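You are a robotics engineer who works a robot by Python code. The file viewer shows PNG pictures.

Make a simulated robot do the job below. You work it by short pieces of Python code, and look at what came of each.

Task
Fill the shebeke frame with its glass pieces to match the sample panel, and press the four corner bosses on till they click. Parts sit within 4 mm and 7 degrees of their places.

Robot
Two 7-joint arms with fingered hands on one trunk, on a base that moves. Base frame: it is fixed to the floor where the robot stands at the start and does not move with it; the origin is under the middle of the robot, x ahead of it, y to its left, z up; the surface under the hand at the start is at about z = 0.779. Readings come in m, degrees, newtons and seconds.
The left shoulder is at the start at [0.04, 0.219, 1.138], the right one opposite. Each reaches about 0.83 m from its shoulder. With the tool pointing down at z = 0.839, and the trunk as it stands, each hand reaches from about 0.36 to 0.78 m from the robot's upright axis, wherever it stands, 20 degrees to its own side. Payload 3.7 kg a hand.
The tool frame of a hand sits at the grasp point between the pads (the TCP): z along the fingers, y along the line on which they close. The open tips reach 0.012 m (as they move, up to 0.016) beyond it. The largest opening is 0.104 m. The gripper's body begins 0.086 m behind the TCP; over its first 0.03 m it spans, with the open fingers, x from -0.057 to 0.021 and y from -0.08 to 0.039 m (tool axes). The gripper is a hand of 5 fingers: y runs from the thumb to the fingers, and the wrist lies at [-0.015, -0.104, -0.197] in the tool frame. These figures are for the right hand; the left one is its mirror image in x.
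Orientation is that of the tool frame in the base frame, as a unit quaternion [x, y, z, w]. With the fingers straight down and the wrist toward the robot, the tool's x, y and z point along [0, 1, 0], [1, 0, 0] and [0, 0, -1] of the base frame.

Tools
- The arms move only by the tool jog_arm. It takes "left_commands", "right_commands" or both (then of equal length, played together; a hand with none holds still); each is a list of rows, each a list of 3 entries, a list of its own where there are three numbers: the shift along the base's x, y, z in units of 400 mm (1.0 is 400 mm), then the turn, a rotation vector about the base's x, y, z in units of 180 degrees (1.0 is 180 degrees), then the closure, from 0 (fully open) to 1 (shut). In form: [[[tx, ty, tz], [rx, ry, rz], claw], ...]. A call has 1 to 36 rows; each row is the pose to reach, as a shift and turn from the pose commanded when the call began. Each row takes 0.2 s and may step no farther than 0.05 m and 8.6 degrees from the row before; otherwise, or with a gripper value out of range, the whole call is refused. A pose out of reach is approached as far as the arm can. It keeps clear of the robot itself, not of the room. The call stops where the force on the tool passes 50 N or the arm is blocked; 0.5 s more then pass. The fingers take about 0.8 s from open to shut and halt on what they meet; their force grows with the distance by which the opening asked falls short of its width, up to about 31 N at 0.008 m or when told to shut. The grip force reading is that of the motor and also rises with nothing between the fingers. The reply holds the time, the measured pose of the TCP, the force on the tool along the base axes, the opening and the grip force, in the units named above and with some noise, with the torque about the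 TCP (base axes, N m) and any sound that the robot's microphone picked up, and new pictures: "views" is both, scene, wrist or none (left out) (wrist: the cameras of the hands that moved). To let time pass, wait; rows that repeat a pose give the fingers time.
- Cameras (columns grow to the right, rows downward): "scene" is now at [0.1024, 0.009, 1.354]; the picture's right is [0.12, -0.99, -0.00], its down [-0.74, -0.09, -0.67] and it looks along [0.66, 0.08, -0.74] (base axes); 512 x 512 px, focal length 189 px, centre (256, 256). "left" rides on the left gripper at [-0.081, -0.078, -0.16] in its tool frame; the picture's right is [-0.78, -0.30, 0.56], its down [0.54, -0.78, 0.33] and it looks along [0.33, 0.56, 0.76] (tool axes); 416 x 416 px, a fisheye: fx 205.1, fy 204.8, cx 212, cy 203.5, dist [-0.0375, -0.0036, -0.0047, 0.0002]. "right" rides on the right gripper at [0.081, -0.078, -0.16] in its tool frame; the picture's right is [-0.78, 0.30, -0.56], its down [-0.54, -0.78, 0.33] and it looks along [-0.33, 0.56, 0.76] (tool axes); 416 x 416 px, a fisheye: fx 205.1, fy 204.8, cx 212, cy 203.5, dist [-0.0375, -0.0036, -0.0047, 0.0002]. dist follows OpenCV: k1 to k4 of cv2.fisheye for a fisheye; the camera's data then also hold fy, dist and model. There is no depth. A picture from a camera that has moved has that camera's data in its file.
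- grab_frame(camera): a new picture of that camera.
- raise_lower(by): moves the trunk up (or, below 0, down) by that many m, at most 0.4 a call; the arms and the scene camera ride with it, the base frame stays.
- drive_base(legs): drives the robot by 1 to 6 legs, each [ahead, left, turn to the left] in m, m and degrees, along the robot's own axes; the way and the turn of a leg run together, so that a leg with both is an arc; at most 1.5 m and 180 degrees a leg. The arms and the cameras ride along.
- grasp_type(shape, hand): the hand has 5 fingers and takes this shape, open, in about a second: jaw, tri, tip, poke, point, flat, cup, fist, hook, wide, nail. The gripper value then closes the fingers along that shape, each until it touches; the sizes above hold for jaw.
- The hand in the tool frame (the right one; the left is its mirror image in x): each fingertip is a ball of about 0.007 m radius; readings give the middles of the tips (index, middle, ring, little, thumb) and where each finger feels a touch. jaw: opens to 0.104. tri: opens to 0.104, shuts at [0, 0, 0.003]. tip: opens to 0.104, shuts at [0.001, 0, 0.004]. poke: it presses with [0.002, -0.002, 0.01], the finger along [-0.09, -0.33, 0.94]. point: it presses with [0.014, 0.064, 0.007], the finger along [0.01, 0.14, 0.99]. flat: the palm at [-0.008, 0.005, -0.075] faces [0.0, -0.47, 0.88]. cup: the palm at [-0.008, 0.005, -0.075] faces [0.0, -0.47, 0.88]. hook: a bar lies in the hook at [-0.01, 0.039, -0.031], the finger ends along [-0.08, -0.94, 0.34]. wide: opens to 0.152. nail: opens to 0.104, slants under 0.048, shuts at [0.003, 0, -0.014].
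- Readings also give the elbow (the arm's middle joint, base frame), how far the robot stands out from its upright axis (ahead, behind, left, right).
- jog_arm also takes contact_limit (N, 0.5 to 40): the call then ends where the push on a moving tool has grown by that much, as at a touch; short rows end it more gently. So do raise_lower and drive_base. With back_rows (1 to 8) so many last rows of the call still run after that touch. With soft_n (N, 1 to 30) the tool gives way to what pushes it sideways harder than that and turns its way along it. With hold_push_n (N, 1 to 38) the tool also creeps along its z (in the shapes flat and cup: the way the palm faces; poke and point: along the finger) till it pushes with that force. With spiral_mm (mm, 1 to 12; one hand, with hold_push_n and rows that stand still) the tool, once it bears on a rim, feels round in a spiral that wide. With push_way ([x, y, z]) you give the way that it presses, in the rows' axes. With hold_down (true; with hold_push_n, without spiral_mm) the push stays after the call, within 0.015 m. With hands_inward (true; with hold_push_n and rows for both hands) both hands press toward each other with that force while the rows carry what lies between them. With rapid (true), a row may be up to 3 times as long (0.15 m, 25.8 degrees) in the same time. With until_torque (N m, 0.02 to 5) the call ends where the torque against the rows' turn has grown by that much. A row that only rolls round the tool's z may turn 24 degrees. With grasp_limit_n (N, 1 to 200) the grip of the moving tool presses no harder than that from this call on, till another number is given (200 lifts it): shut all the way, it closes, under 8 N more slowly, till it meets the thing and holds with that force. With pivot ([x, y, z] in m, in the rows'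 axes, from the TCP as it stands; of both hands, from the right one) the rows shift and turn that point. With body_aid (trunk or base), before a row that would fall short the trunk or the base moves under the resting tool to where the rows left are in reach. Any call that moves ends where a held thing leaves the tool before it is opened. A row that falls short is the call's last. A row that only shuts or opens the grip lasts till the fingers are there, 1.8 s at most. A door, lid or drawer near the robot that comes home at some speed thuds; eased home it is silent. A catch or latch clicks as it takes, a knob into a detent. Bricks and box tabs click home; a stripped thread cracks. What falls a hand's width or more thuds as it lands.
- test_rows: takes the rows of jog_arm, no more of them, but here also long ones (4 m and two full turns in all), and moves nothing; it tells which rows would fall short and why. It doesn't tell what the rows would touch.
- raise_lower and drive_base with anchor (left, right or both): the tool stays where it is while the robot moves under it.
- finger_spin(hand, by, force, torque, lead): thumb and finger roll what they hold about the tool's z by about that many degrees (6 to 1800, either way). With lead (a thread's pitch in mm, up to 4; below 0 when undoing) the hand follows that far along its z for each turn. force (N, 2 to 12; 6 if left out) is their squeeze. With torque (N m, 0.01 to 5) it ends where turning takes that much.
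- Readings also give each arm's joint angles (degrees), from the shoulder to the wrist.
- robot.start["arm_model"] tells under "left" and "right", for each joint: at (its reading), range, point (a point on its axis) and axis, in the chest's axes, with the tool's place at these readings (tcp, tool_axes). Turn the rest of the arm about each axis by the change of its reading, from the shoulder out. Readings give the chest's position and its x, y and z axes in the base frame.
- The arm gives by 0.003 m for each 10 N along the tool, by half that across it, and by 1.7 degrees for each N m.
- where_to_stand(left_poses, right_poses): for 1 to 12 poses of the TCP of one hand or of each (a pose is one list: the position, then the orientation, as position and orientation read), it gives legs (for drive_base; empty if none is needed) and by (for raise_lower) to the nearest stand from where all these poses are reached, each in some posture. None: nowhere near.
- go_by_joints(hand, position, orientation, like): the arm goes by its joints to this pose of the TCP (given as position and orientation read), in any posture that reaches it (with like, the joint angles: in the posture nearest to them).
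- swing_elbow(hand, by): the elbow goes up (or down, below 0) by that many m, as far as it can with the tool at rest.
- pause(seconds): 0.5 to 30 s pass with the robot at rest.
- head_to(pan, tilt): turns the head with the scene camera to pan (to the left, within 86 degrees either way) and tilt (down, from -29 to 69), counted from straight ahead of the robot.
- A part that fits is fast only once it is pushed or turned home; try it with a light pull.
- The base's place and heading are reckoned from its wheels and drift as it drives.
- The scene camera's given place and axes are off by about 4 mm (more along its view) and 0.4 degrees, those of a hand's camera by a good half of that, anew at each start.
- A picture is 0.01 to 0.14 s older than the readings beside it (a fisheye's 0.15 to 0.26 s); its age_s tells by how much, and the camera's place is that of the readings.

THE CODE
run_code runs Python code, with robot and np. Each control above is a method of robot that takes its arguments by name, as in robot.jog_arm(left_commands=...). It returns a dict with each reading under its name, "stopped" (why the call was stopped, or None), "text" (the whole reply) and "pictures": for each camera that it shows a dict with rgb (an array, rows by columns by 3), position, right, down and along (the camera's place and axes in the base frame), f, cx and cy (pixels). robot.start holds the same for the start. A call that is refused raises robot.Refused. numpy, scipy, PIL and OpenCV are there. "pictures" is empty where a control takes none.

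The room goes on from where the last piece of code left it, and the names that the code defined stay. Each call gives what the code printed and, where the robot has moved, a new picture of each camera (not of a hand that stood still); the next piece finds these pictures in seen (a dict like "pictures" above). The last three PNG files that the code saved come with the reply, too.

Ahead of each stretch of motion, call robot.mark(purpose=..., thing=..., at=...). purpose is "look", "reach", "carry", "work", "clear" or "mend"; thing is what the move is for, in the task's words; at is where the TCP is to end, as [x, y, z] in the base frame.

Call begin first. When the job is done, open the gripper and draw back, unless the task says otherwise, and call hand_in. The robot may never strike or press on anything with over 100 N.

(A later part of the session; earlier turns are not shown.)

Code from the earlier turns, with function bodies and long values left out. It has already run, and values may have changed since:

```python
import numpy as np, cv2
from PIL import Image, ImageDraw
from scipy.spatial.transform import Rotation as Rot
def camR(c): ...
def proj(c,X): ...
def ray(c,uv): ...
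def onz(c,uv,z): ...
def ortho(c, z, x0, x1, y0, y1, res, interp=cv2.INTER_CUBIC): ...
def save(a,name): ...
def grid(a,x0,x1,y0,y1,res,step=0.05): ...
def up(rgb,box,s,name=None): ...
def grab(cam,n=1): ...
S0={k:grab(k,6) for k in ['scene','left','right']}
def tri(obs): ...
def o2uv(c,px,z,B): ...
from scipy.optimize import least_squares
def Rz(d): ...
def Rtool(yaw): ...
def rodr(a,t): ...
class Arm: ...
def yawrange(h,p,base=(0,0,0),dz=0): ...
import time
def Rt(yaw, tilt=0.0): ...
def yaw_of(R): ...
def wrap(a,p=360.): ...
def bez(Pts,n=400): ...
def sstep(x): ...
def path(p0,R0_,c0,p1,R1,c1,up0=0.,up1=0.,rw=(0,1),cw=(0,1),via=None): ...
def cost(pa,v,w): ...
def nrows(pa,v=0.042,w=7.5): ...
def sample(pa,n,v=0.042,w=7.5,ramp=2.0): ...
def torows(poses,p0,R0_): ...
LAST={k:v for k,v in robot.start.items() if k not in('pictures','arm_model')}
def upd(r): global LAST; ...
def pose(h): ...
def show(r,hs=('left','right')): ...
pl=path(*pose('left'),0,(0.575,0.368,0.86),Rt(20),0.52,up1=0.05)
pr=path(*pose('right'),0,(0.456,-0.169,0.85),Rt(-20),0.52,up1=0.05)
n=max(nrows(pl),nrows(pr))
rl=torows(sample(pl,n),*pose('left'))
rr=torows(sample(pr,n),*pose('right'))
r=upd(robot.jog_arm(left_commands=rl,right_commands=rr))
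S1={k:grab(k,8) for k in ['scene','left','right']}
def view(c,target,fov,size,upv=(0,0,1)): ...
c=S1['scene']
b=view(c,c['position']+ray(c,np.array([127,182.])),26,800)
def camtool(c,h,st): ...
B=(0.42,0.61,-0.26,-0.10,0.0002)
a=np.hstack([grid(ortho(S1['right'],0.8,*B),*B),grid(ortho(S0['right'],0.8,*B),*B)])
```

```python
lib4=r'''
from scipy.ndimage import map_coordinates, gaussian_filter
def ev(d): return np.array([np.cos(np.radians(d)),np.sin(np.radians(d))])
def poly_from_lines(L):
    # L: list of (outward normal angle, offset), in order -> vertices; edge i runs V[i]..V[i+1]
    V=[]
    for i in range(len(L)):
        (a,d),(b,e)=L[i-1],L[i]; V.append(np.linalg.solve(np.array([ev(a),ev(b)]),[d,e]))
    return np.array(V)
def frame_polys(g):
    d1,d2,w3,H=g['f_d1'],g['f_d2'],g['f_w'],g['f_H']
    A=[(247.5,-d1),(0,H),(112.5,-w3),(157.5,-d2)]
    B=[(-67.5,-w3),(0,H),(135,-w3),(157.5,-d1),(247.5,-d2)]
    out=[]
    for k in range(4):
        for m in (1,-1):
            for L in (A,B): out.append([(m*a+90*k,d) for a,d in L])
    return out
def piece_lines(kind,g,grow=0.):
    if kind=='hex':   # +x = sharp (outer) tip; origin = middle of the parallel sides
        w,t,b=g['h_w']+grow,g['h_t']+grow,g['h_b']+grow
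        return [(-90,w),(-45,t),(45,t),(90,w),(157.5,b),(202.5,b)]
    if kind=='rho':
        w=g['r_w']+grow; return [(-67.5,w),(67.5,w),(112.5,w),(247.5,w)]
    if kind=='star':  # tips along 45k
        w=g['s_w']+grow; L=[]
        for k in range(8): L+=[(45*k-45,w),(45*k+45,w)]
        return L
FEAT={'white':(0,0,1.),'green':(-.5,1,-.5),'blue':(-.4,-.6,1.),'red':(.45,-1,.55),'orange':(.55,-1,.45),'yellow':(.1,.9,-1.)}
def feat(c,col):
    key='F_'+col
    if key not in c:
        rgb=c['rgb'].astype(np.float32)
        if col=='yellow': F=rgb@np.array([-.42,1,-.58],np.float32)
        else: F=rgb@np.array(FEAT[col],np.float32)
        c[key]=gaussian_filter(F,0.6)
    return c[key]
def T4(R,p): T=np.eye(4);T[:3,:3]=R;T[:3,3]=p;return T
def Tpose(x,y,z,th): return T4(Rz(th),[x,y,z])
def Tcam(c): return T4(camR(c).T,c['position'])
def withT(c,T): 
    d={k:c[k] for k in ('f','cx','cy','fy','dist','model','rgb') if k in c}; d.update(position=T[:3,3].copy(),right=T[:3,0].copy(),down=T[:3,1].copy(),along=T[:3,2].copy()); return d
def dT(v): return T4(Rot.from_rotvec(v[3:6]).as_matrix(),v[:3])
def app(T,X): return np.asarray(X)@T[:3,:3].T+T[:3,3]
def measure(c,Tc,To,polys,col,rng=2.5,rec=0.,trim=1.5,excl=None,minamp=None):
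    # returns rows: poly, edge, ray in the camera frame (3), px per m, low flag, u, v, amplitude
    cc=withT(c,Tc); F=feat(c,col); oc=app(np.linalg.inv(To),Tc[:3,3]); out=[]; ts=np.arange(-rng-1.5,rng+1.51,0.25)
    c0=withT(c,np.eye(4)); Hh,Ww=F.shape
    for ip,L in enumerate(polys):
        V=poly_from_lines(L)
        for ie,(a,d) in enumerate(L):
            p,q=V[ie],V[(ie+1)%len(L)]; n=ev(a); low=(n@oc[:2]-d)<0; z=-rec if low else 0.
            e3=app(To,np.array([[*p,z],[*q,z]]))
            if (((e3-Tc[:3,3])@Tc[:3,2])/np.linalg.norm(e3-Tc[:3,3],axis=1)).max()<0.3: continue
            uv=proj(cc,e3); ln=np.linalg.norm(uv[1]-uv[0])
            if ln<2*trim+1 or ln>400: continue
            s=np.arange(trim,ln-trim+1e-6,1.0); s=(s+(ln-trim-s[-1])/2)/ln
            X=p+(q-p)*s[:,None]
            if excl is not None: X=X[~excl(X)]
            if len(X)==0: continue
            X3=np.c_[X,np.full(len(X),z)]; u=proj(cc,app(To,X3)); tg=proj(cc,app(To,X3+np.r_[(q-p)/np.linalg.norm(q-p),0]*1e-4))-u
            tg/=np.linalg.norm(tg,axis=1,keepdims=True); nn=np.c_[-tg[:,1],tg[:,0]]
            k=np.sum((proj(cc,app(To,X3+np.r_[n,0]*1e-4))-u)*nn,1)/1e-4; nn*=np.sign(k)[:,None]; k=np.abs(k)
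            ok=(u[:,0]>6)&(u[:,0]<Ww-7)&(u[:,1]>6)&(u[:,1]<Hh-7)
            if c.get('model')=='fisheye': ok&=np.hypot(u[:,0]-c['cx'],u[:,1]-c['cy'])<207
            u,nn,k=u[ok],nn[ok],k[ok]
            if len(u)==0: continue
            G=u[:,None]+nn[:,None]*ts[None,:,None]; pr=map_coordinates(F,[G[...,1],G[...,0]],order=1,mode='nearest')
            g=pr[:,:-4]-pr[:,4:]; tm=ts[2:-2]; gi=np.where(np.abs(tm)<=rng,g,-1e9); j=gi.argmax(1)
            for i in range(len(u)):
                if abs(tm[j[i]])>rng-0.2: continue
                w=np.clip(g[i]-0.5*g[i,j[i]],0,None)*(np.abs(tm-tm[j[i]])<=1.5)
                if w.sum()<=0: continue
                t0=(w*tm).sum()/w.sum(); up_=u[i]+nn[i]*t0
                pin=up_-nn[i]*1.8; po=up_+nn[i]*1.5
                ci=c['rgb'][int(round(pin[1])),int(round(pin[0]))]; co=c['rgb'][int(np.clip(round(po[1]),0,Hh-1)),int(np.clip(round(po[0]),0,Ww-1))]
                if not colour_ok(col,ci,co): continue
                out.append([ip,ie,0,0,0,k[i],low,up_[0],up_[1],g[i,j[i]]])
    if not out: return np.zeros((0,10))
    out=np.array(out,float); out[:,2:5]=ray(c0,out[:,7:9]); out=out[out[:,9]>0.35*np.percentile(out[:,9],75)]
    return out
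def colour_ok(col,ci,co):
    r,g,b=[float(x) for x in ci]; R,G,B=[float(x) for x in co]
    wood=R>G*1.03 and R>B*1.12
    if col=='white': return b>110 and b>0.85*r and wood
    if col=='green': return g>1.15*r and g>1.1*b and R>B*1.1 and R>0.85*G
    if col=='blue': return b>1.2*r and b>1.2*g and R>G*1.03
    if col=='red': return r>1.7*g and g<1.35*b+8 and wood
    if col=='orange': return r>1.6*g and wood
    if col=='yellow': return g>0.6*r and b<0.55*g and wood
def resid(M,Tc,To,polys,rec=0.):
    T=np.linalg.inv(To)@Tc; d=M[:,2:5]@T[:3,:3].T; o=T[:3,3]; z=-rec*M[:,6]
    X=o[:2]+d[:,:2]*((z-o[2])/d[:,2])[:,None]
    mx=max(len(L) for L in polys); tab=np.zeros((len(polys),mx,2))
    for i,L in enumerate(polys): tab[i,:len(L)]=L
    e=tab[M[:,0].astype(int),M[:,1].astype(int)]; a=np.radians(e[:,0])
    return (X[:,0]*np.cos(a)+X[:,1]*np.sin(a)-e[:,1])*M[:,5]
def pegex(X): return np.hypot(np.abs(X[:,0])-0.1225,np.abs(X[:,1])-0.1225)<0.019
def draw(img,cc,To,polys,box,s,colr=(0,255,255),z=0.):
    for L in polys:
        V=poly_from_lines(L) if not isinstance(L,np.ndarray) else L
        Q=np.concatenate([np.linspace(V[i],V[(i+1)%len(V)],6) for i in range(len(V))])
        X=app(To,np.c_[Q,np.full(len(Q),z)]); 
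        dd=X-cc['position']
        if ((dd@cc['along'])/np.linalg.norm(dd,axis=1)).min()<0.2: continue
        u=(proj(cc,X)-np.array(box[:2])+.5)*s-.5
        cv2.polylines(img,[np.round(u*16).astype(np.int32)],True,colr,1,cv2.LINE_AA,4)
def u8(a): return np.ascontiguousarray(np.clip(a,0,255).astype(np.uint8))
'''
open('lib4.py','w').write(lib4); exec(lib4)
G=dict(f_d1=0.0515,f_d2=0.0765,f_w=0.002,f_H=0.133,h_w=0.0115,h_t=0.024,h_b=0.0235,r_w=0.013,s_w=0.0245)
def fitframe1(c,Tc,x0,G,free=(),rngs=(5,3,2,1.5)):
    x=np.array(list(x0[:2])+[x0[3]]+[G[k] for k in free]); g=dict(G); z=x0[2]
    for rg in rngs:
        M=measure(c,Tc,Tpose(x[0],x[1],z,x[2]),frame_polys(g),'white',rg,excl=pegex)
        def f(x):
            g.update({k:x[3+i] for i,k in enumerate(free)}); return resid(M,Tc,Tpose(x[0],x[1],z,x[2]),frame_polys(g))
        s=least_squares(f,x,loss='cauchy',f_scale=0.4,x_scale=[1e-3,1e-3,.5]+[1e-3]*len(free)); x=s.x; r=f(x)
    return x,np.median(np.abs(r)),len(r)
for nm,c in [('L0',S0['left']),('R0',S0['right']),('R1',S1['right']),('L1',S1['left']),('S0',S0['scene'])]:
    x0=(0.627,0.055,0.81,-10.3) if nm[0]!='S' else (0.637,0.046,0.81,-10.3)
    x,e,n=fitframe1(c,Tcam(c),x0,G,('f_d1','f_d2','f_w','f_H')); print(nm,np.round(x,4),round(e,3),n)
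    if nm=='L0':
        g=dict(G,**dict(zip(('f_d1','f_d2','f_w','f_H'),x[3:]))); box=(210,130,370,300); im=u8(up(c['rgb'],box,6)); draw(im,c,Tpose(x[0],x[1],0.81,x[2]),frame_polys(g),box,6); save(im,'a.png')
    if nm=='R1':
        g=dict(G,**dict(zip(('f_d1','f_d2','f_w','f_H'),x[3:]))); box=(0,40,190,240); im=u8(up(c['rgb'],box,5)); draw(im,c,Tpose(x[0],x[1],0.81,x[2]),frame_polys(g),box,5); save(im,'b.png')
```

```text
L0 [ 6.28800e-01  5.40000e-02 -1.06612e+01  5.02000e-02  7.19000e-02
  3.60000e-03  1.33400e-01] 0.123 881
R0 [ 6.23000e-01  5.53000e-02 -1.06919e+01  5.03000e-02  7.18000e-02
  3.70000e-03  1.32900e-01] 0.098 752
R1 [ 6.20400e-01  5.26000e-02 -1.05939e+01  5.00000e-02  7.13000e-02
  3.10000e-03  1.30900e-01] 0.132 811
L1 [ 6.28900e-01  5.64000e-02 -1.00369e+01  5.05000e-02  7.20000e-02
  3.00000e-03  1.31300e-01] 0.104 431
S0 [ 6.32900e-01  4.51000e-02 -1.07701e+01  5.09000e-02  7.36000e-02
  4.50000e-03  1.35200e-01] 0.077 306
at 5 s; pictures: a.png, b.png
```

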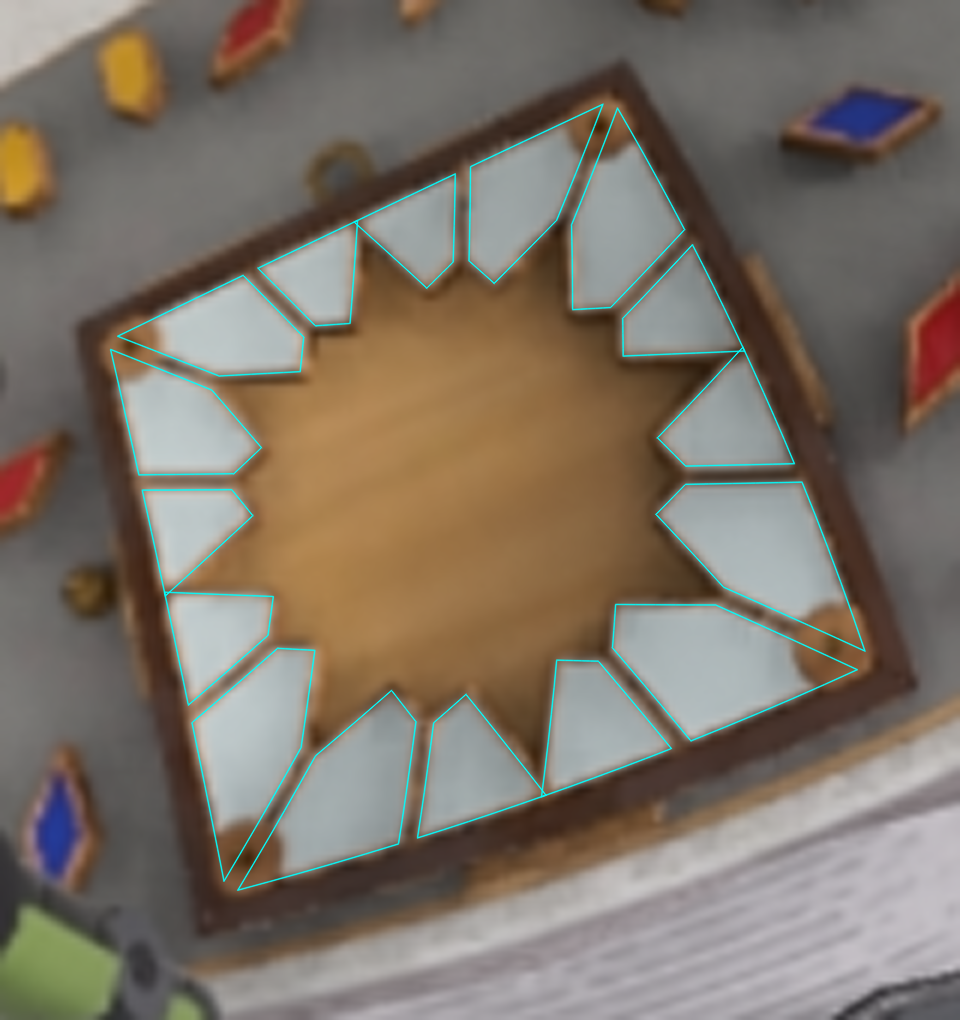

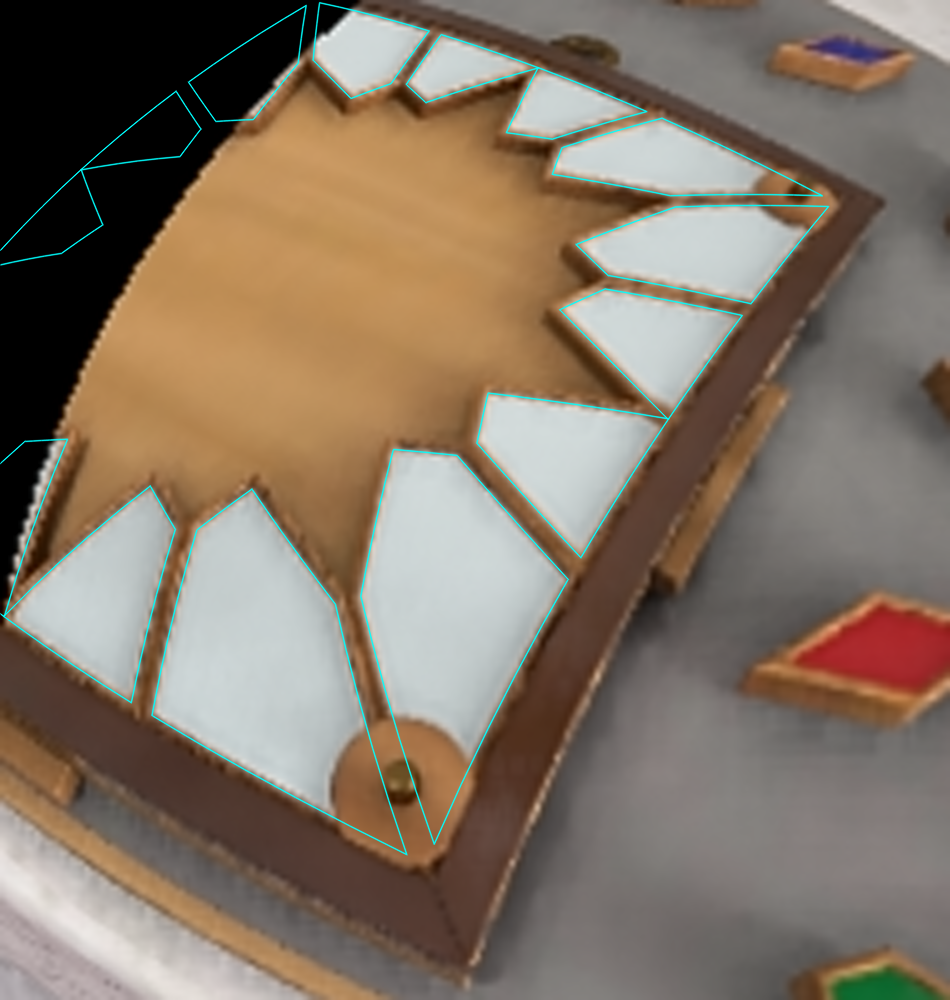

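```python
lib5=r'''
import scipy.sparse as sps, scipy.sparse.linalg as spl
class BA:
    def __init__(s): s.v={}; s.prior={}; s.blocks={}
    def var(s,k,x,sig,x0=None):
        s.v[k]=np.atleast_1d(np.array(x,float)).copy(); s.prior[k]=(s.v[k].copy() if x0 is None else np.atleast_1d(np.array(x0,float)),np.broadcast_to(np.array(sig,float),s.v[k].shape).copy())
    def solve(s,free=None,it=4,keys=None,cov=False):
        bl=[b for k,b in s.blocks.items() if keys is None or keys(k)]
        if free is None: free=sorted({d for b in bl for d in b['deps']})
        fs=set(free); bl=[b for b in bl if fs&set(b['deps'])]
        off={};n=0
        for k in free: off[k]=n;n+=len(s.v[k])
        for _ in range(it):
            H=np.zeros((n,n));g=np.zeros(n)
            for b in bl:
                r=b['f'](s.v); cols=[];J=[]
                if len(r)==0: continue
                for k in b['deps']:
                    if k not in off: continue
                    for i in range(len(s.v[k])):
                        o=s.v[k][i]; s.v[k][i]=o+1e-6; J.append((b['f'](s.v)-r)/1e-6); s.v[k][i]=o; cols.append(off[k]+i)
                J=np.array(J).T; sc=b.get('rob',0.35); w=(1/(1+(r/sc)**2) if sc else np.ones(len(r)))/b['sig']**2
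                H[np.ix_(cols,cols)]+=J.T@(J*w[:,None]); g[cols]+=J.T@(w*r)
            for k in free:
                x0,sg=s.prior[k]; i=np.arange(len(x0))+off[k]; H[i,i]+=1/sg**2; g[i]+=(s.v[k]-x0)/sg**2
            D=1/np.sqrt(np.diag(H)); dx=-D*np.linalg.solve(H*D[:,None]*D[None],g*D)
            for k in free: s.v[k]+=dx[off[k]:off[k]+len(s.v[k])]
        if cov:
            C=np.linalg.inv(H*D[:,None]*D[None])*D[:,None]*D[None]; sd=np.sqrt(np.diag(C)); s.sd={k:sd[off[k]:off[k]+len(s.v[k])] for k in free}
'''
open('lib5.py','w').write(lib5); exec(lib5)
ba=BA(); IM={}
rad=np.radians
for h in ('left','right'): ba.var('he_'+h,np.zeros(6),[.0015]*3+[rad(.25)]*3)
ba.var('he_scene',np.zeros(6),[.004,.004,.006]+[rad(.5)]*3)
ba.var('frame',[0.625,0.055,0.81,-10.6],[1,1,1,100])
ba.var('gf',[0.050,0.0715,0.0025,0.132],1); ba.var('recf',[0.0005],0.001)
ba.var('ghex',[0.0115,0.0235,0.0235],1); ba.var('grho',[0.0125],1); ba.var('gstar',[0.0235],1); ba.var('rec',[0.001],0.001); ba.var('ztop',[0.798],1)
def Gof(v): return dict(zip(('f_d1','f_d2','f_w','f_H','h_w','h_t','h_b','r_w','s_w'),np.r_[v['gf'],v['ghex'],v['grho'],v['gstar']]))
PC={'star':('star','orange',(0.753,-0.246,0)),'Gr':('hex','green',(0.799,-0.17,174)),'Yr':('hex','yellow',(0.871,-0.263,91)),'Br':('rho','blue',(0.656,-0.19,63)),'Rr':('rho','red',(0.555,-0.152,-62)),'Gn':('hex','green',(0.454,-0.172,70)),
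'Bf':('rho','blue',(0.878,-0.082,-43)),'Rf':('rho','red',(0.908,0.011,-67)),'Yf2':('hex','yellow',(0.94,0.086,172)),'Yf1':('hex','yellow',(0.928,0.171,-4)),'Gf':('hex','green',(0.992,0.259,186)),'Rfl':('rho','red',(0.90,0.286,-78)),
'Rl':('rho','red',(0.746,0.246,-76)),'Bl':('rho','blue',(0.735,0.338,12)),'Gl':('hex','green',(0.645,0.35,-122)),'Yl':('hex','yellow',(0.575,0.37,110)),'Bn':('rho','blue',(0.585,0.275,-27))}
for k,(kind,col,p) in PC.items(): ba.var('p_'+k,p,[1,1,100])
def addim(name,c,cam):
    c['cam']=cam; IM[name]=c; c['T0']=Tcam(c); ba.var('c_'+name,np.zeros(6),[.001]*3+[rad(.12)]*3); ba.var('b_'+name,[0,0],0.3)
def TC(name,v=None):
    v=v or ba.v; c=IM[name]; return c['T0']@dT(v['he_'+c['cam']])@dT(v['c_'+name])
def Tframe(v=None): v=v or ba.v; return Tpose(*v['frame'])
def Tmat(k,v=None): v=v or ba.v; p=v['p_'+k]; return Tpose(p[0],p[1],v['ztop'][0],p[2])
def obs_frame(name,rg=1.5):
    M=measure(IM[name],TC(name),Tframe(),frame_polys(Gof(ba.v)),'white',rg,rec=ba.v['recf'][0],excl=pegex)
    if len(M)<30: ba.blocks.pop((name,'frame'),None); return len(M)
    ba.blocks[(name,'frame')]=dict(M=M,sig=0.6,deps=['c_'+name,'b_'+name,'he_'+IM[name]['cam'],'frame','gf','recf'],f=lambda v:resid(M,TC(name,v),Tframe(v),frame_polys(Gof(v)),v['recf'][0])-v['b_'+name][0])
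    return len(M)
def obs_piece(name,k,rg=1.5,T=None,deps=None,tag=None):
    kind,col,_=PC[k]; T=T or (lambda v:Tmat(k,v)); deps=deps or ['p_'+k,'ztop']; tag=tag or k
    M=measure(IM[name],TC(name),T(ba.v),[piece_lines(kind,Gof(ba.v))],col,rg,rec=ba.v['rec'][0],trim=1.2)
    if len(M)<12 or len(set(M[:,1]))<3: ba.blocks.pop((name,tag),None); return len(M)
    ba.blocks[(name,tag)]=dict(M=M,sig=0.6,deps=['c_'+name,'b_'+name,'he_'+IM[name]['cam'],'g'+kind,'rec']+deps,f=lambda v:resid(M,TC(name,v),T(v),[piece_lines(kind,Gof(v))],v['rec'][0])-v['b_'+name][1])
    return len(M)
for nm,c,cam in [('L0',S0['left'],'left'),('R0',S0['right'],'right'),('R1',S1['right'],'right'),('L1',S1['left'],'left')]: addim(nm,c,cam)
t=time.time()
for rg in (4,2.5,1.5):
    for nm in IM: obs_frame(nm,rg)
    ba.solve(it=3)
print({k:np.round(ba.v[k],4) for k in ('frame','gf','recf','he_left','he_right')})
for rg in (4,3,2):
    for nm in IM:
        for k in PC: obs_piece(nm,k,rg)
    ba.solve(['p_'+k for k in PC]+['ztop'],it=4)
for rg in (2,1.5):
    for nm in IM:
        obs_frame(nm,rg)
        for k in PC: obs_piece(nm,k,rg)
    ba.solve(it=3,cov=True)
def rep(ks):
    for k in ks: print(k,np.round(ba.v[k],4),np.round(ba.sd.get(k,0),4))
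rep([k for k in ba.v])
print({k:(len(b['M']),round(float(np.median(np.abs(b['f'](ba.v)))),2)) for k,b in ba.blocks.items()}); print(time.time()-t)
def overlay(name,box,s,Ts=None):
    c=IM[name]; im=u8(up(c['rgb'],box,s)); cc=withT(c,TC(name)); g=Gof(ba.v)
    draw(im,cc,Tframe(),frame_polys(g),box,s,(255,0,255))
    for k,T in (Ts if Ts is not None else {k:Tmat(k) for k in PC}).items(): draw(im,cc,T,[piece_lines(PC[k][0],g)],box,s)
    return im
save(overlay('L1',(160,30,416,310),4),'a.png'); save(overlay('R1',(0,10,270,290),4),'b.png')
```

```text
{'frame': array([  0.6246,   0.0527,   0.8083, -10.6769]), 'gf': array([0.0503, 0.072 , 0.003 , 0.1333]), 'recf': array([0.0013]), 'he_left': array([-0.0006,  0.0018,  0.0005,  0.0001,  0.0094,  0.0031]), 'he_right': array([ 0.0015, -0.0007,  0.0006, -0.0022,  0.001 , -0.0015])}
he_left [-0.      0.0017  0.0003  0.0008  0.0083  0.003 ] [0.0012 0.0012 0.0012 0.0021 0.0021 0.0025]
he_right [ 0.0011 -0.0011  0.0003 -0.0019  0.0015 -0.0011] [0.0012 0.0012 0.0012 0.0021 0.0018 0.0023]
he_scene [0. 0. 0. 0. 0. 0.] 0
frame [  0.6243   0.0529   0.8095 -10.6782] [0.0013 0.0013 0.0016 0.1549]
gf [0.0502 0.0718 0.003  0.1328] [0.0002 0.0003 0.0001 0.0004]
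recf [0.0012] [0.0003]
ghex [0.0112 0.0243 0.0205] [1.000e-04 2.312e-01 3.021e-01]
grho [0.0121] [0.0001]
gstar [0.0254] [0.0003]
rec [0.0012] [0.0003]
ztop [0.8074] [0.0016]
p_star [ 0.751  -0.2457  1.6661] [0.0018 0.0017 0.6502]
p_Gr [  0.7945  -0.1704 168.3368] [0.3202 0.0662 1.2597]
p_Yr [ 0.8642 -0.265  90.7119] [0.0046 0.327  1.9358]
p_Br [ 0.6526 -0.1913 65.0312] [0.0015 0.0015 0.8304]
p_Rr [  0.5536  -0.1524 -63.1942] [0.0013 0.0013 0.4355]
p_Gn [ 0.4524 -0.1758 69.9335] [0.1122 0.3071 0.3873]
p_Bf [  0.8684  -0.0828 -48.7134] [2.0000e-03 1.8000e-03 1.8575e+00]
p_Rf [ 8.98600e-01  1.00000e-02 -6.04902e+01] [2.0000e-03 2.0000e-03 2.3379e+00]
p_Yf2 [9.303000e-01 8.120000e-02 1.677366e+02] [0.3195 0.0695 1.964 ]
p_Yf1 [  0.9137   0.1644 -10.5895] [0.3214 0.0602 1.685 ]
p_Gf [  0.9802   0.2473 186.9655] [0.3246 0.0395 2.3618]
p_Rfl [  0.8909   0.2771 -76.6865] [2.2000e-03 2.1000e-03 2.3299e+00]
p_Rl [  0.7415   0.2381 -74.1892] [0.0016 0.0016 0.701 ]
p_Bl [0.7241 0.3283 1.4126] [0.0017 0.0017 0.5317]
p_Gl [   0.6418    0.3507 -116.6423] [0.1466 0.2923 0.4581]
p_Yl [  0.5755   0.3653 110.4968] [0.1145 0.3063 0.4474]
p_Bn [  0.5755   0.273  -25.4361] [0.0014 0.0014 0.3104]
c_L0 [-0.0001 -0.      0.0004 -0.0038 -0.0011 -0.0023] [0.0008 0.0008 0.0008 0.0016 0.0016 0.0016]
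b_L0 [ 0.0096 -0.03  ] [0.0542 0.0563]
c_R0 [-0.0001 -0.0002  0.0009 -0.0007  0.001  -0.0016] [0.0008 0.0008 0.0008 0.0015 0.0016 0.0015]
b_R0 [-0.0105  0.0065] [0.0515 0.0555]
c_R1 [ 0.0006 -0.0003 -0.0007  0.0002 -0.0007  0.0013] [0.0008 0.0008 0.0008 0.0015 0.0016 0.0015]
b_R1 [-0.0177  0.0893] [0.0911 0.0897]
c_L1 [ 0.0001  0.0008 -0.0003  0.004   0.003   0.003 ] [0.0008 0.0008 0.0009 0.0016 0.0017 0.0016]
b_L1 [-0.1119  0.0735] [0.1002 0.092 ]
{('L0', 'frame'): (886, 0.15), ('R0', 'frame'): (756, 0.12), ('R1', 'frame'): (812, 0.12), ('L1', 'frame'): (432, 0.1), ('L0', 'star'): (38, 0.14), ('L0', 'Gr'): (25, 0.12), ('L0', 'Yr'): (19, 0.11), ('L0', 'Br'): (33, 0.13), ('L0', 'Rr'): (41, 0.16), ('L0', 'Gn'): (39, 0.12), ('L0', 'Bf'): (22, 0.19), ('L0', 'Rf'): (27, 0.13), ('L0', 'Yf2'): (21, 0.16), ('L0', 'Yf1'): (19, 0.14), ('L0', 'Rl'): (34, 0.25), ('L0', 'Bl'): (21, 0.09), ('L0', 'Bn'): (33, 0.23), ('R0', 'star'): (50, 0.1), ('R0', 'Gr'): (31, 0.2), ('R0', 'Yr'): (27, 0.06), ('R0', 'Br'): (40, 0.17), ('R0', 'Rr'): (46, 0.1), ('R0', 'Gn'): (50, 0.15), ('R0', 'Bf'): (24, 0.17), ('R0', 'Rf'): (26, 0.16), ('R0', 'Yf2'): (19, 0.09), ('R0', 'Yf1'): (18, 0.13), ('R0', 'Gf'): (14, 0.09), ('R0', 'Rfl'): (18, 0.31), ('R0', 'Rl'): (24, 0.17), ('R1', 'star'): (50, 0.24), ('R1', 'Gr'): (28, 0.24), ('R1', 'Yr'): (30, 0.33), ('R1', 'Br'): (55, 0.22), ('R1', 'Rr'): (78, 0.08), ('R1', 'Gn'): (102, 0.06), ('R1', 'Bf'): (22, 0.11), ('R1', 'Rf'): (26, 0.43), ('R1', 'Yf2'): (18, 0.2), ('L1', 'Yf2'): (13, 0.15), ('L1', 'Yf1'): (28, 0.05), ('L1', 'Rfl'): (42, 0.15), ('L1', 'Rl'): (69, 0.12), ('L1', 'Bl'): (65, 0.13), ('L1', 'Gl'): (91, 0.07), ('L1', 'Yl'): (102, 0.09), ('L1', 'Bn'): (119, 0.07), ('L0', 'Gf'): (12, 0.1), ('L1', 'Gf'): (21, 0.22)}
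5.77512788772583
at 5 s; pictures: a.png, b.png
```

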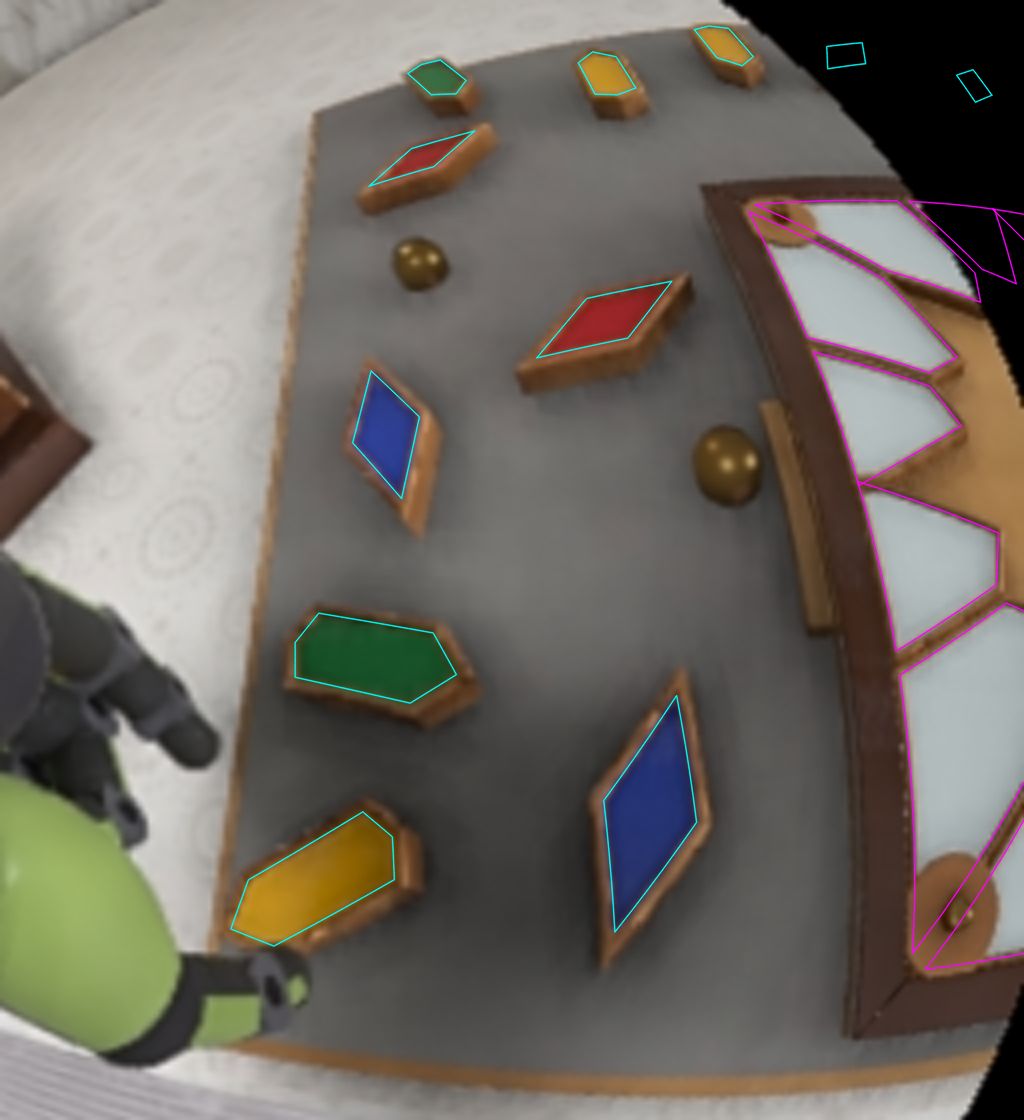

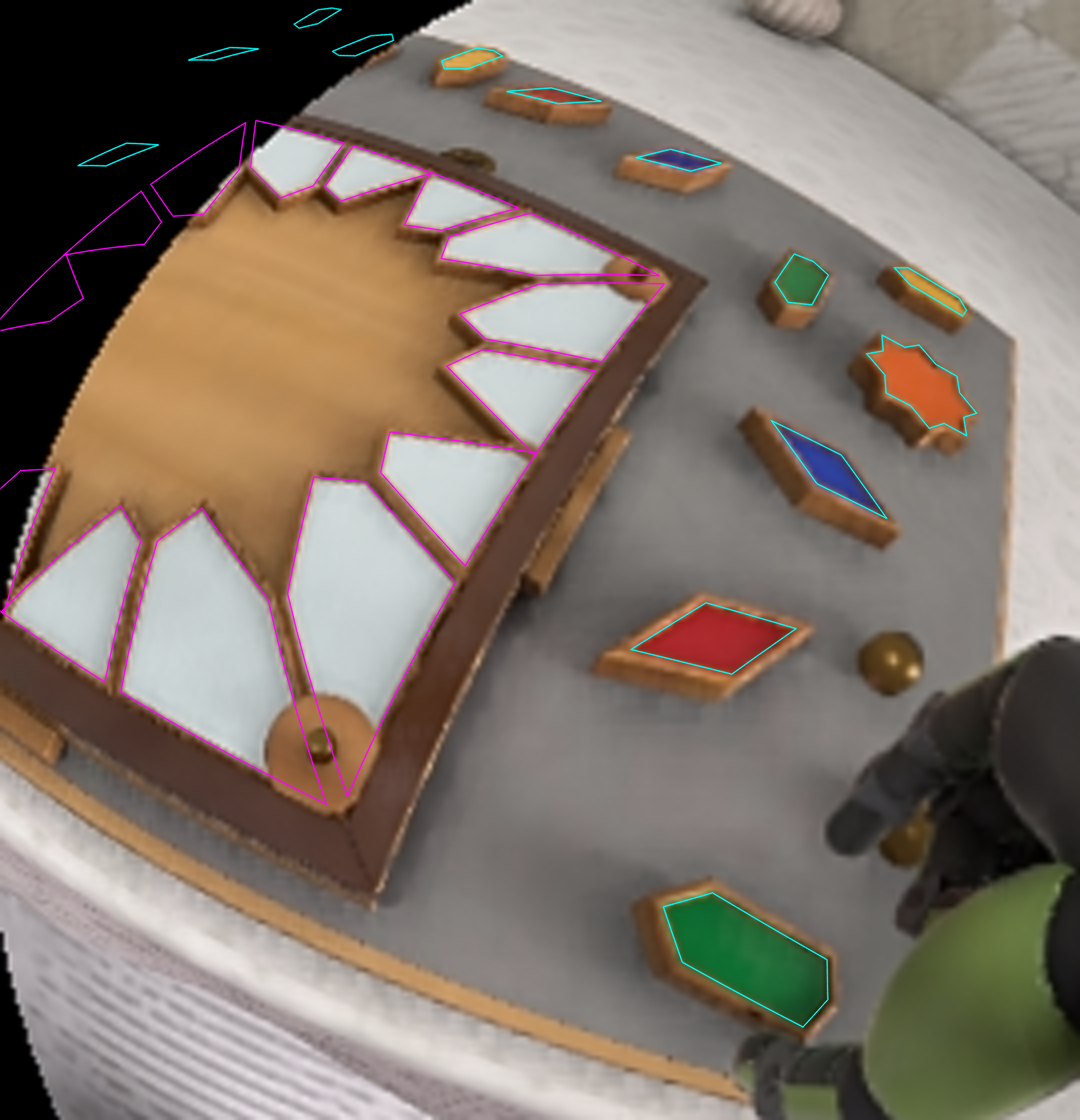

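```python
# gauge: hexagon origin at its centroid
sh=0.0045
ba.v['ghex']+=np.array([0,-sh*np.cos(rad(45)),sh*np.cos(rad(22.5))]); ba.prior['ghex']=(ba.v['ghex'].copy(),np.array([1,1,1e-5]))
for k in PC:
    if PC[k][0]=='hex': ba.v['p_'+k][:2]+=sh*ev(ba.v['p_'+k][2])
ba.solve(it=2,cov=True); print(Gof(ba.v))
def profile(name,To,L,ie,ds):
    c=IM[name]; cc=withT(c,TC(name)); V=poly_from_lines(L); p,q=V[ie],V[(ie+1)%len(L)]; n=ev(L[ie][0])
    X=p+(q-p)*np.linspace(.2,.8,40)[:,None]; X=X[:,None]+n*ds[None,:,None]
    u=proj(cc,app(To,np.concatenate([X,np.zeros(X.shape[:2]+(1,))],-1)))
    pr=np.stack([map_coordinates(c['rgb'][...,i],[u[...,1],u[...,0]],order=3).mean(0) for i in range(3)],-1)
    oc=app(np.linalg.inv(To),cc['position']); return pr,(n@oc[:2]-L[ie][1])/oc[2]
def plotp(items,ds,name):
    W=400;Hh=210; nc=3; nr=(len(items)+nc-1)//nc; im=np.full((nr*Hh,nc*W,3),255,np.uint8)
    for i,(lab,pr) in enumerate(items):
        ox=(i%nc)*W;oy=(i//nc)*Hh; xs=ox+10+(ds-ds[0])/(ds[-1]-ds[0])*(W-20)
        for m in range(int(np.ceil(ds[0]*1000)),int(ds[-1]*1000)+1):
            x=int(ox+10+(m/1000-ds[0])/(ds[-1]-ds[0])*(W-20)); cv2.line(im,(x,oy+20),(x,oy+Hh-25),(150,150,150) if m%5==0 else (225,225,225),1)
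            if m%5==0: cv2.putText(im,str(m),(x-4,oy+Hh-12),0,.4,(0,0,0),1)
        for ch,col in enumerate([(220,0,0),(0,160,0),(0,0,220)]):
            cv2.polylines(im,[np.c_[xs,oy+Hh-25-pr[:,ch]*0.7].astype(np.int32)],False,col,1,cv2.LINE_AA)
        cv2.putText(im,lab,(ox+10,oy+14),0,.45,(0,0,0),1)
    Image.fromarray(im).save(name)
ds=np.arange(-0.003,0.0181,0.0001); g=Gof(ba.v); it=[]
for nm,k,es in [('R1','Gn',(0,1,2,3,5)),('R1','Rr',range(4)),('L1','Bn',range(4)),('L1','Rl',(0,1))]:
    for ie in es:
        pr,tn=profile(nm,Tmat(k),piece_lines(PC[k][0],g),ie,ds); it.append(('%s %s e%d tan %.2f'%(nm,k,ie,tn),pr))
plotp(it,ds,'a.png')
it=[]; FP=frame_polys(g); ds=np.arange(-0.003,0.0141,0.0001)
for nm in ('R1','L1'):
    for ip,L in enumerate(FP):
        ie=0 if len(L)==4 else 3
        V=poly_from_lines(L); m=(V[ie]+V[(ie+1)%len(L)])/2; X=app(Tframe(),np.r_[m,0]); cc=withT(IM[nm],TC(nm)); u=proj(cc,X)
        if np.hypot(u[0]-212,u[1]-203)<195 and 10<u[0]<405 and np.linalg.norm(X-cc['position'])<0.37:
            pr,tn=profile(nm,Tframe(),L,ie,ds); it.append(('%s p%d tan %.2f d %.2f'%(nm,ip,tn,np.linalg.norm(X-cc['position'])),pr))
plotp(it,ds,'b.png')
```

```text
{'f_d1': np.float64(0.05018776822001698), 'f_d2': np.float64(0.07181316313767118), 'f_w': np.float64(0.0030458907961256805), 'f_H': np.float64(0.13283833373353673), 'h_w': np.float64(0.011201390904123868), 'h_t': np.float64(0.021155809869444413), 'h_b': np.float64(0.024704033448956553), 'r_w': np.float64(0.012049904282631706), 's_w': np.float64(0.0253702300908602)}
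at 5 s; pictures: a.png, b.png
```

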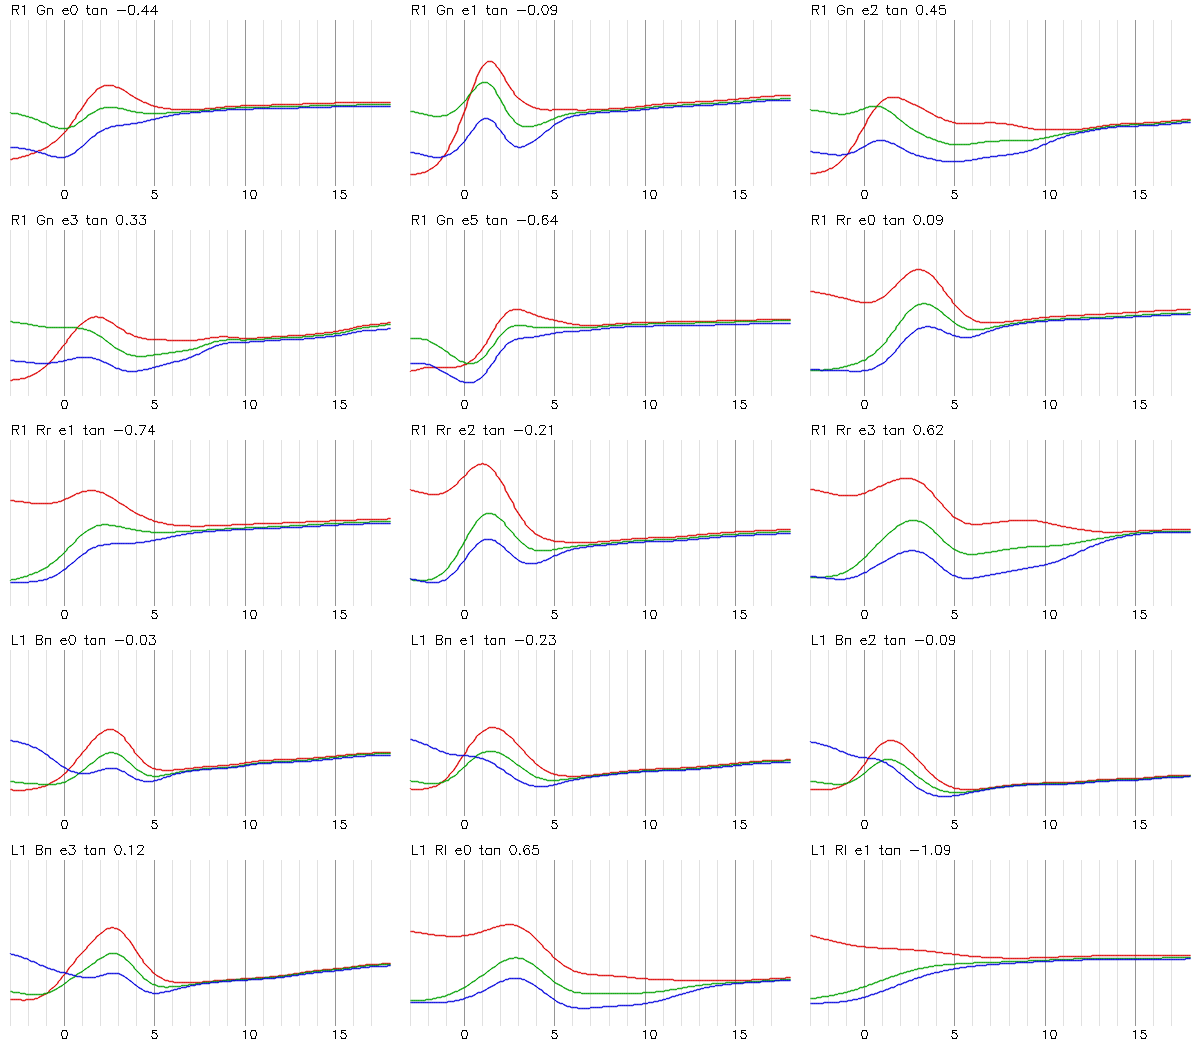

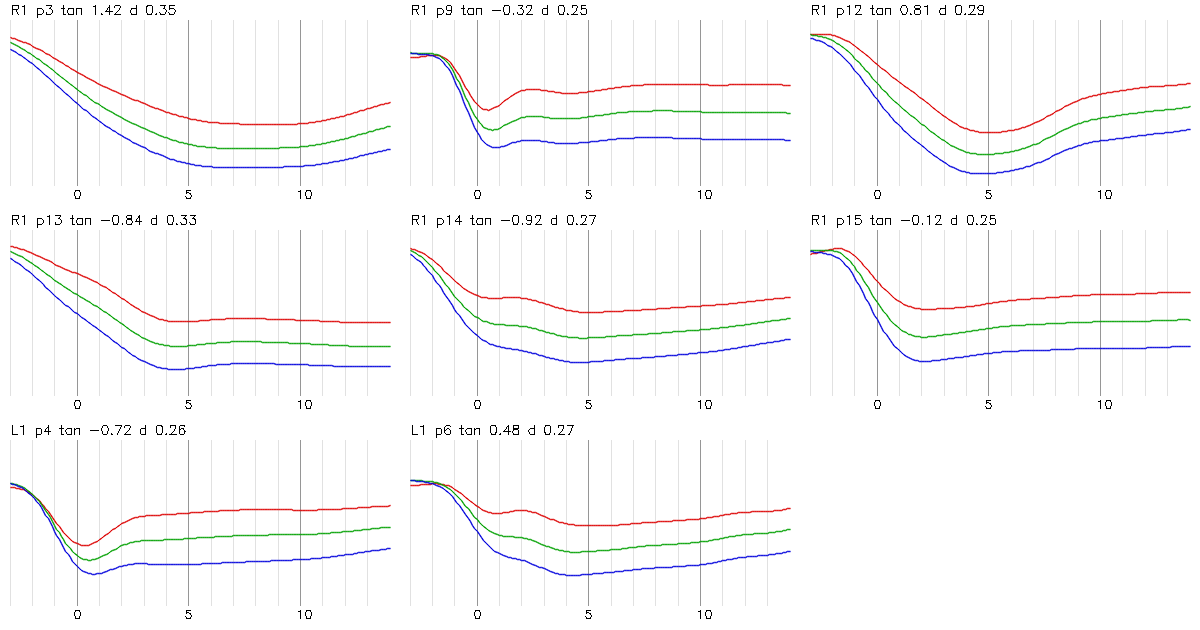

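```python
def ycc(rgb):
    Y=rgb@np.array([.299,.587,.114]); return Y,(rgb[...,2]-Y)*.564,(rgb[...,0]-Y)*.713
def gm(a,s): return np.hypot(gaussian_filter(a,s,order=(0,1)),gaussian_filter(a,s,order=(1,0)))
from scipy.optimize import minimize
def cshift(c,box=None):
    Y,Cb,Cr=ycc(c['rgb']); a=gm(Y,1.3); b=np.hypot(gm(Cb,1.0),gm(Cr,1.0))
    v,u=np.mgrid[:416,:416]; m=(np.hypot(u-212,v-203)<195)&(u>8)&(u<408)&(v>8)&(v<408)
    if box: m&=(u>box[0])&(u<box[2])&(v>box[1])&(v<box[3])
    a=a-gaussian_filter(a,4); b=b-gaussian_filter(b,4)
    f=lambda s:-np.sum(a[m]*map_coordinates(b,[v[m]+s[1],u[m]+s[0]],order=3))
    return np.round(minimize(f,[0.1,0.1],method='Nelder-Mead',options=dict(xatol=.02,fatol=1e9,initial_simplex=[[0,0],[.5,0],[0,.5]])).x,2)
for nm in IM: print(nm,cshift(IM[nm]),[cshift(IM[nm],b) for b in [(0,0,208,208),(208,0,416,208),(0,208,208,416),(208,208,416,416)]])
c1=grab('right'); Y,Cb,Cr=ycc(c1['rgb'])
def nn(a,box,s): return np.kron(a[box[1]:box[3],box[0]:box[2]],np.ones((s,s)))
box=(150,220,220,275); save(np.hstack([nn(Y,box,7)*1.4,nn(Cb,box,7)*3+160,nn(Cr,box,7)*2.5+128]),'a.png')
# noise spectrum of the chroma
c2=grab('right'); d=c1['rgb']-c2['rgb']; Y,Cb,Cr=ycc(d[100:300,60:260])
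for nme,a in (('Y',Y),('Cb',Cb),('Cr',Cr)): print(nme,a.std().round(2),[np.round(np.mean(a[:,i:-2:2]*a[:,i+1:-1:2])/a.var(),2) for i in (0,1)],[np.round(np.mean(a[i:-2:2]*a[i+1:-1:2])/a.var(),2) for i in (0,1)])
NOM={'left':np.array([-.081,-.078,-.16]),'right':np.array([.081,-.078,-.16])}
def nomT(h):
    s=1 if h=='right' else -1
    R=np.array([[-0.7758,s*0.296,-s*0.557],[-s*0.535,-0.776,0.3335],[-s*0.334,0.557,0.7604]]); u,_,vt=np.linalg.svd(R); return T4((u@vt).T,NOM[h])
def Ttool_cam(h,v=None): v=v or ba.v; return nomT(h)@dT(v['he_'+h])
ims=[]
for nm,h,box in (('R1','right',(170,190,250,310)),('L1','left',(180,190,260,310))):
    c=IM[nm]; cc=withT(c,Ttool_cam(h)); s=8; im=u8(up(c['rgb'],box,s)*1.5)
    for i in (0,4):
        p=np.array(LAST[h+'_fingertips'][i]); u=(proj(cc,p)-box[:2]+.5)*s; r_=0.007/np.linalg.norm(p-cc['position'])*205*s
        cv2.circle(im,(int(u[0]),int(u[1])),int(r_),(0,255,255),1,cv2.LINE_AA)
    ims.append(im)
save(np.hstack(ims),'b.png')
```

```text
L0 [-0.02 -0.  ] [array([0.22, 0.18]), array([0.07, 0.09]), array([-0.16,  0.08]), array([ 0.13, -0.22])]
R0 [ 0.11 -0.  ] [array([0.08, 0.04]), array([0.2 , 0.24]), array([ 0.12, -0.4 ]), array([0.08, 0.01])]
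R1 [ 0.26 -0.18] [array([ 0.31, -0.18]), array([0.08, 0.4 ]), array([-0.32, -0.69]), array([ 0.16, -0.02])]
L1 [ 0.03 -0.19] [array([ 0.08, -0.19]), array([ 0.31, -0.42]), array([-0.24, -0.12]), array([-0.07, -0.07])]
Y 4.32 [np.float64(8.49), np.float64(8.48)] [np.float64(8.42), np.float64(8.46)]
Cb 0.98 [np.float64(1.37), np.float64(1.36)] [np.float64(1.37), np.float64(1.35)]
Cr 1.13 [np.float64(1.14), np.float64(1.14)] [np.float64(1.14), np.float64(1.12)]
at 5 s; pictures: a.png, b.png
```

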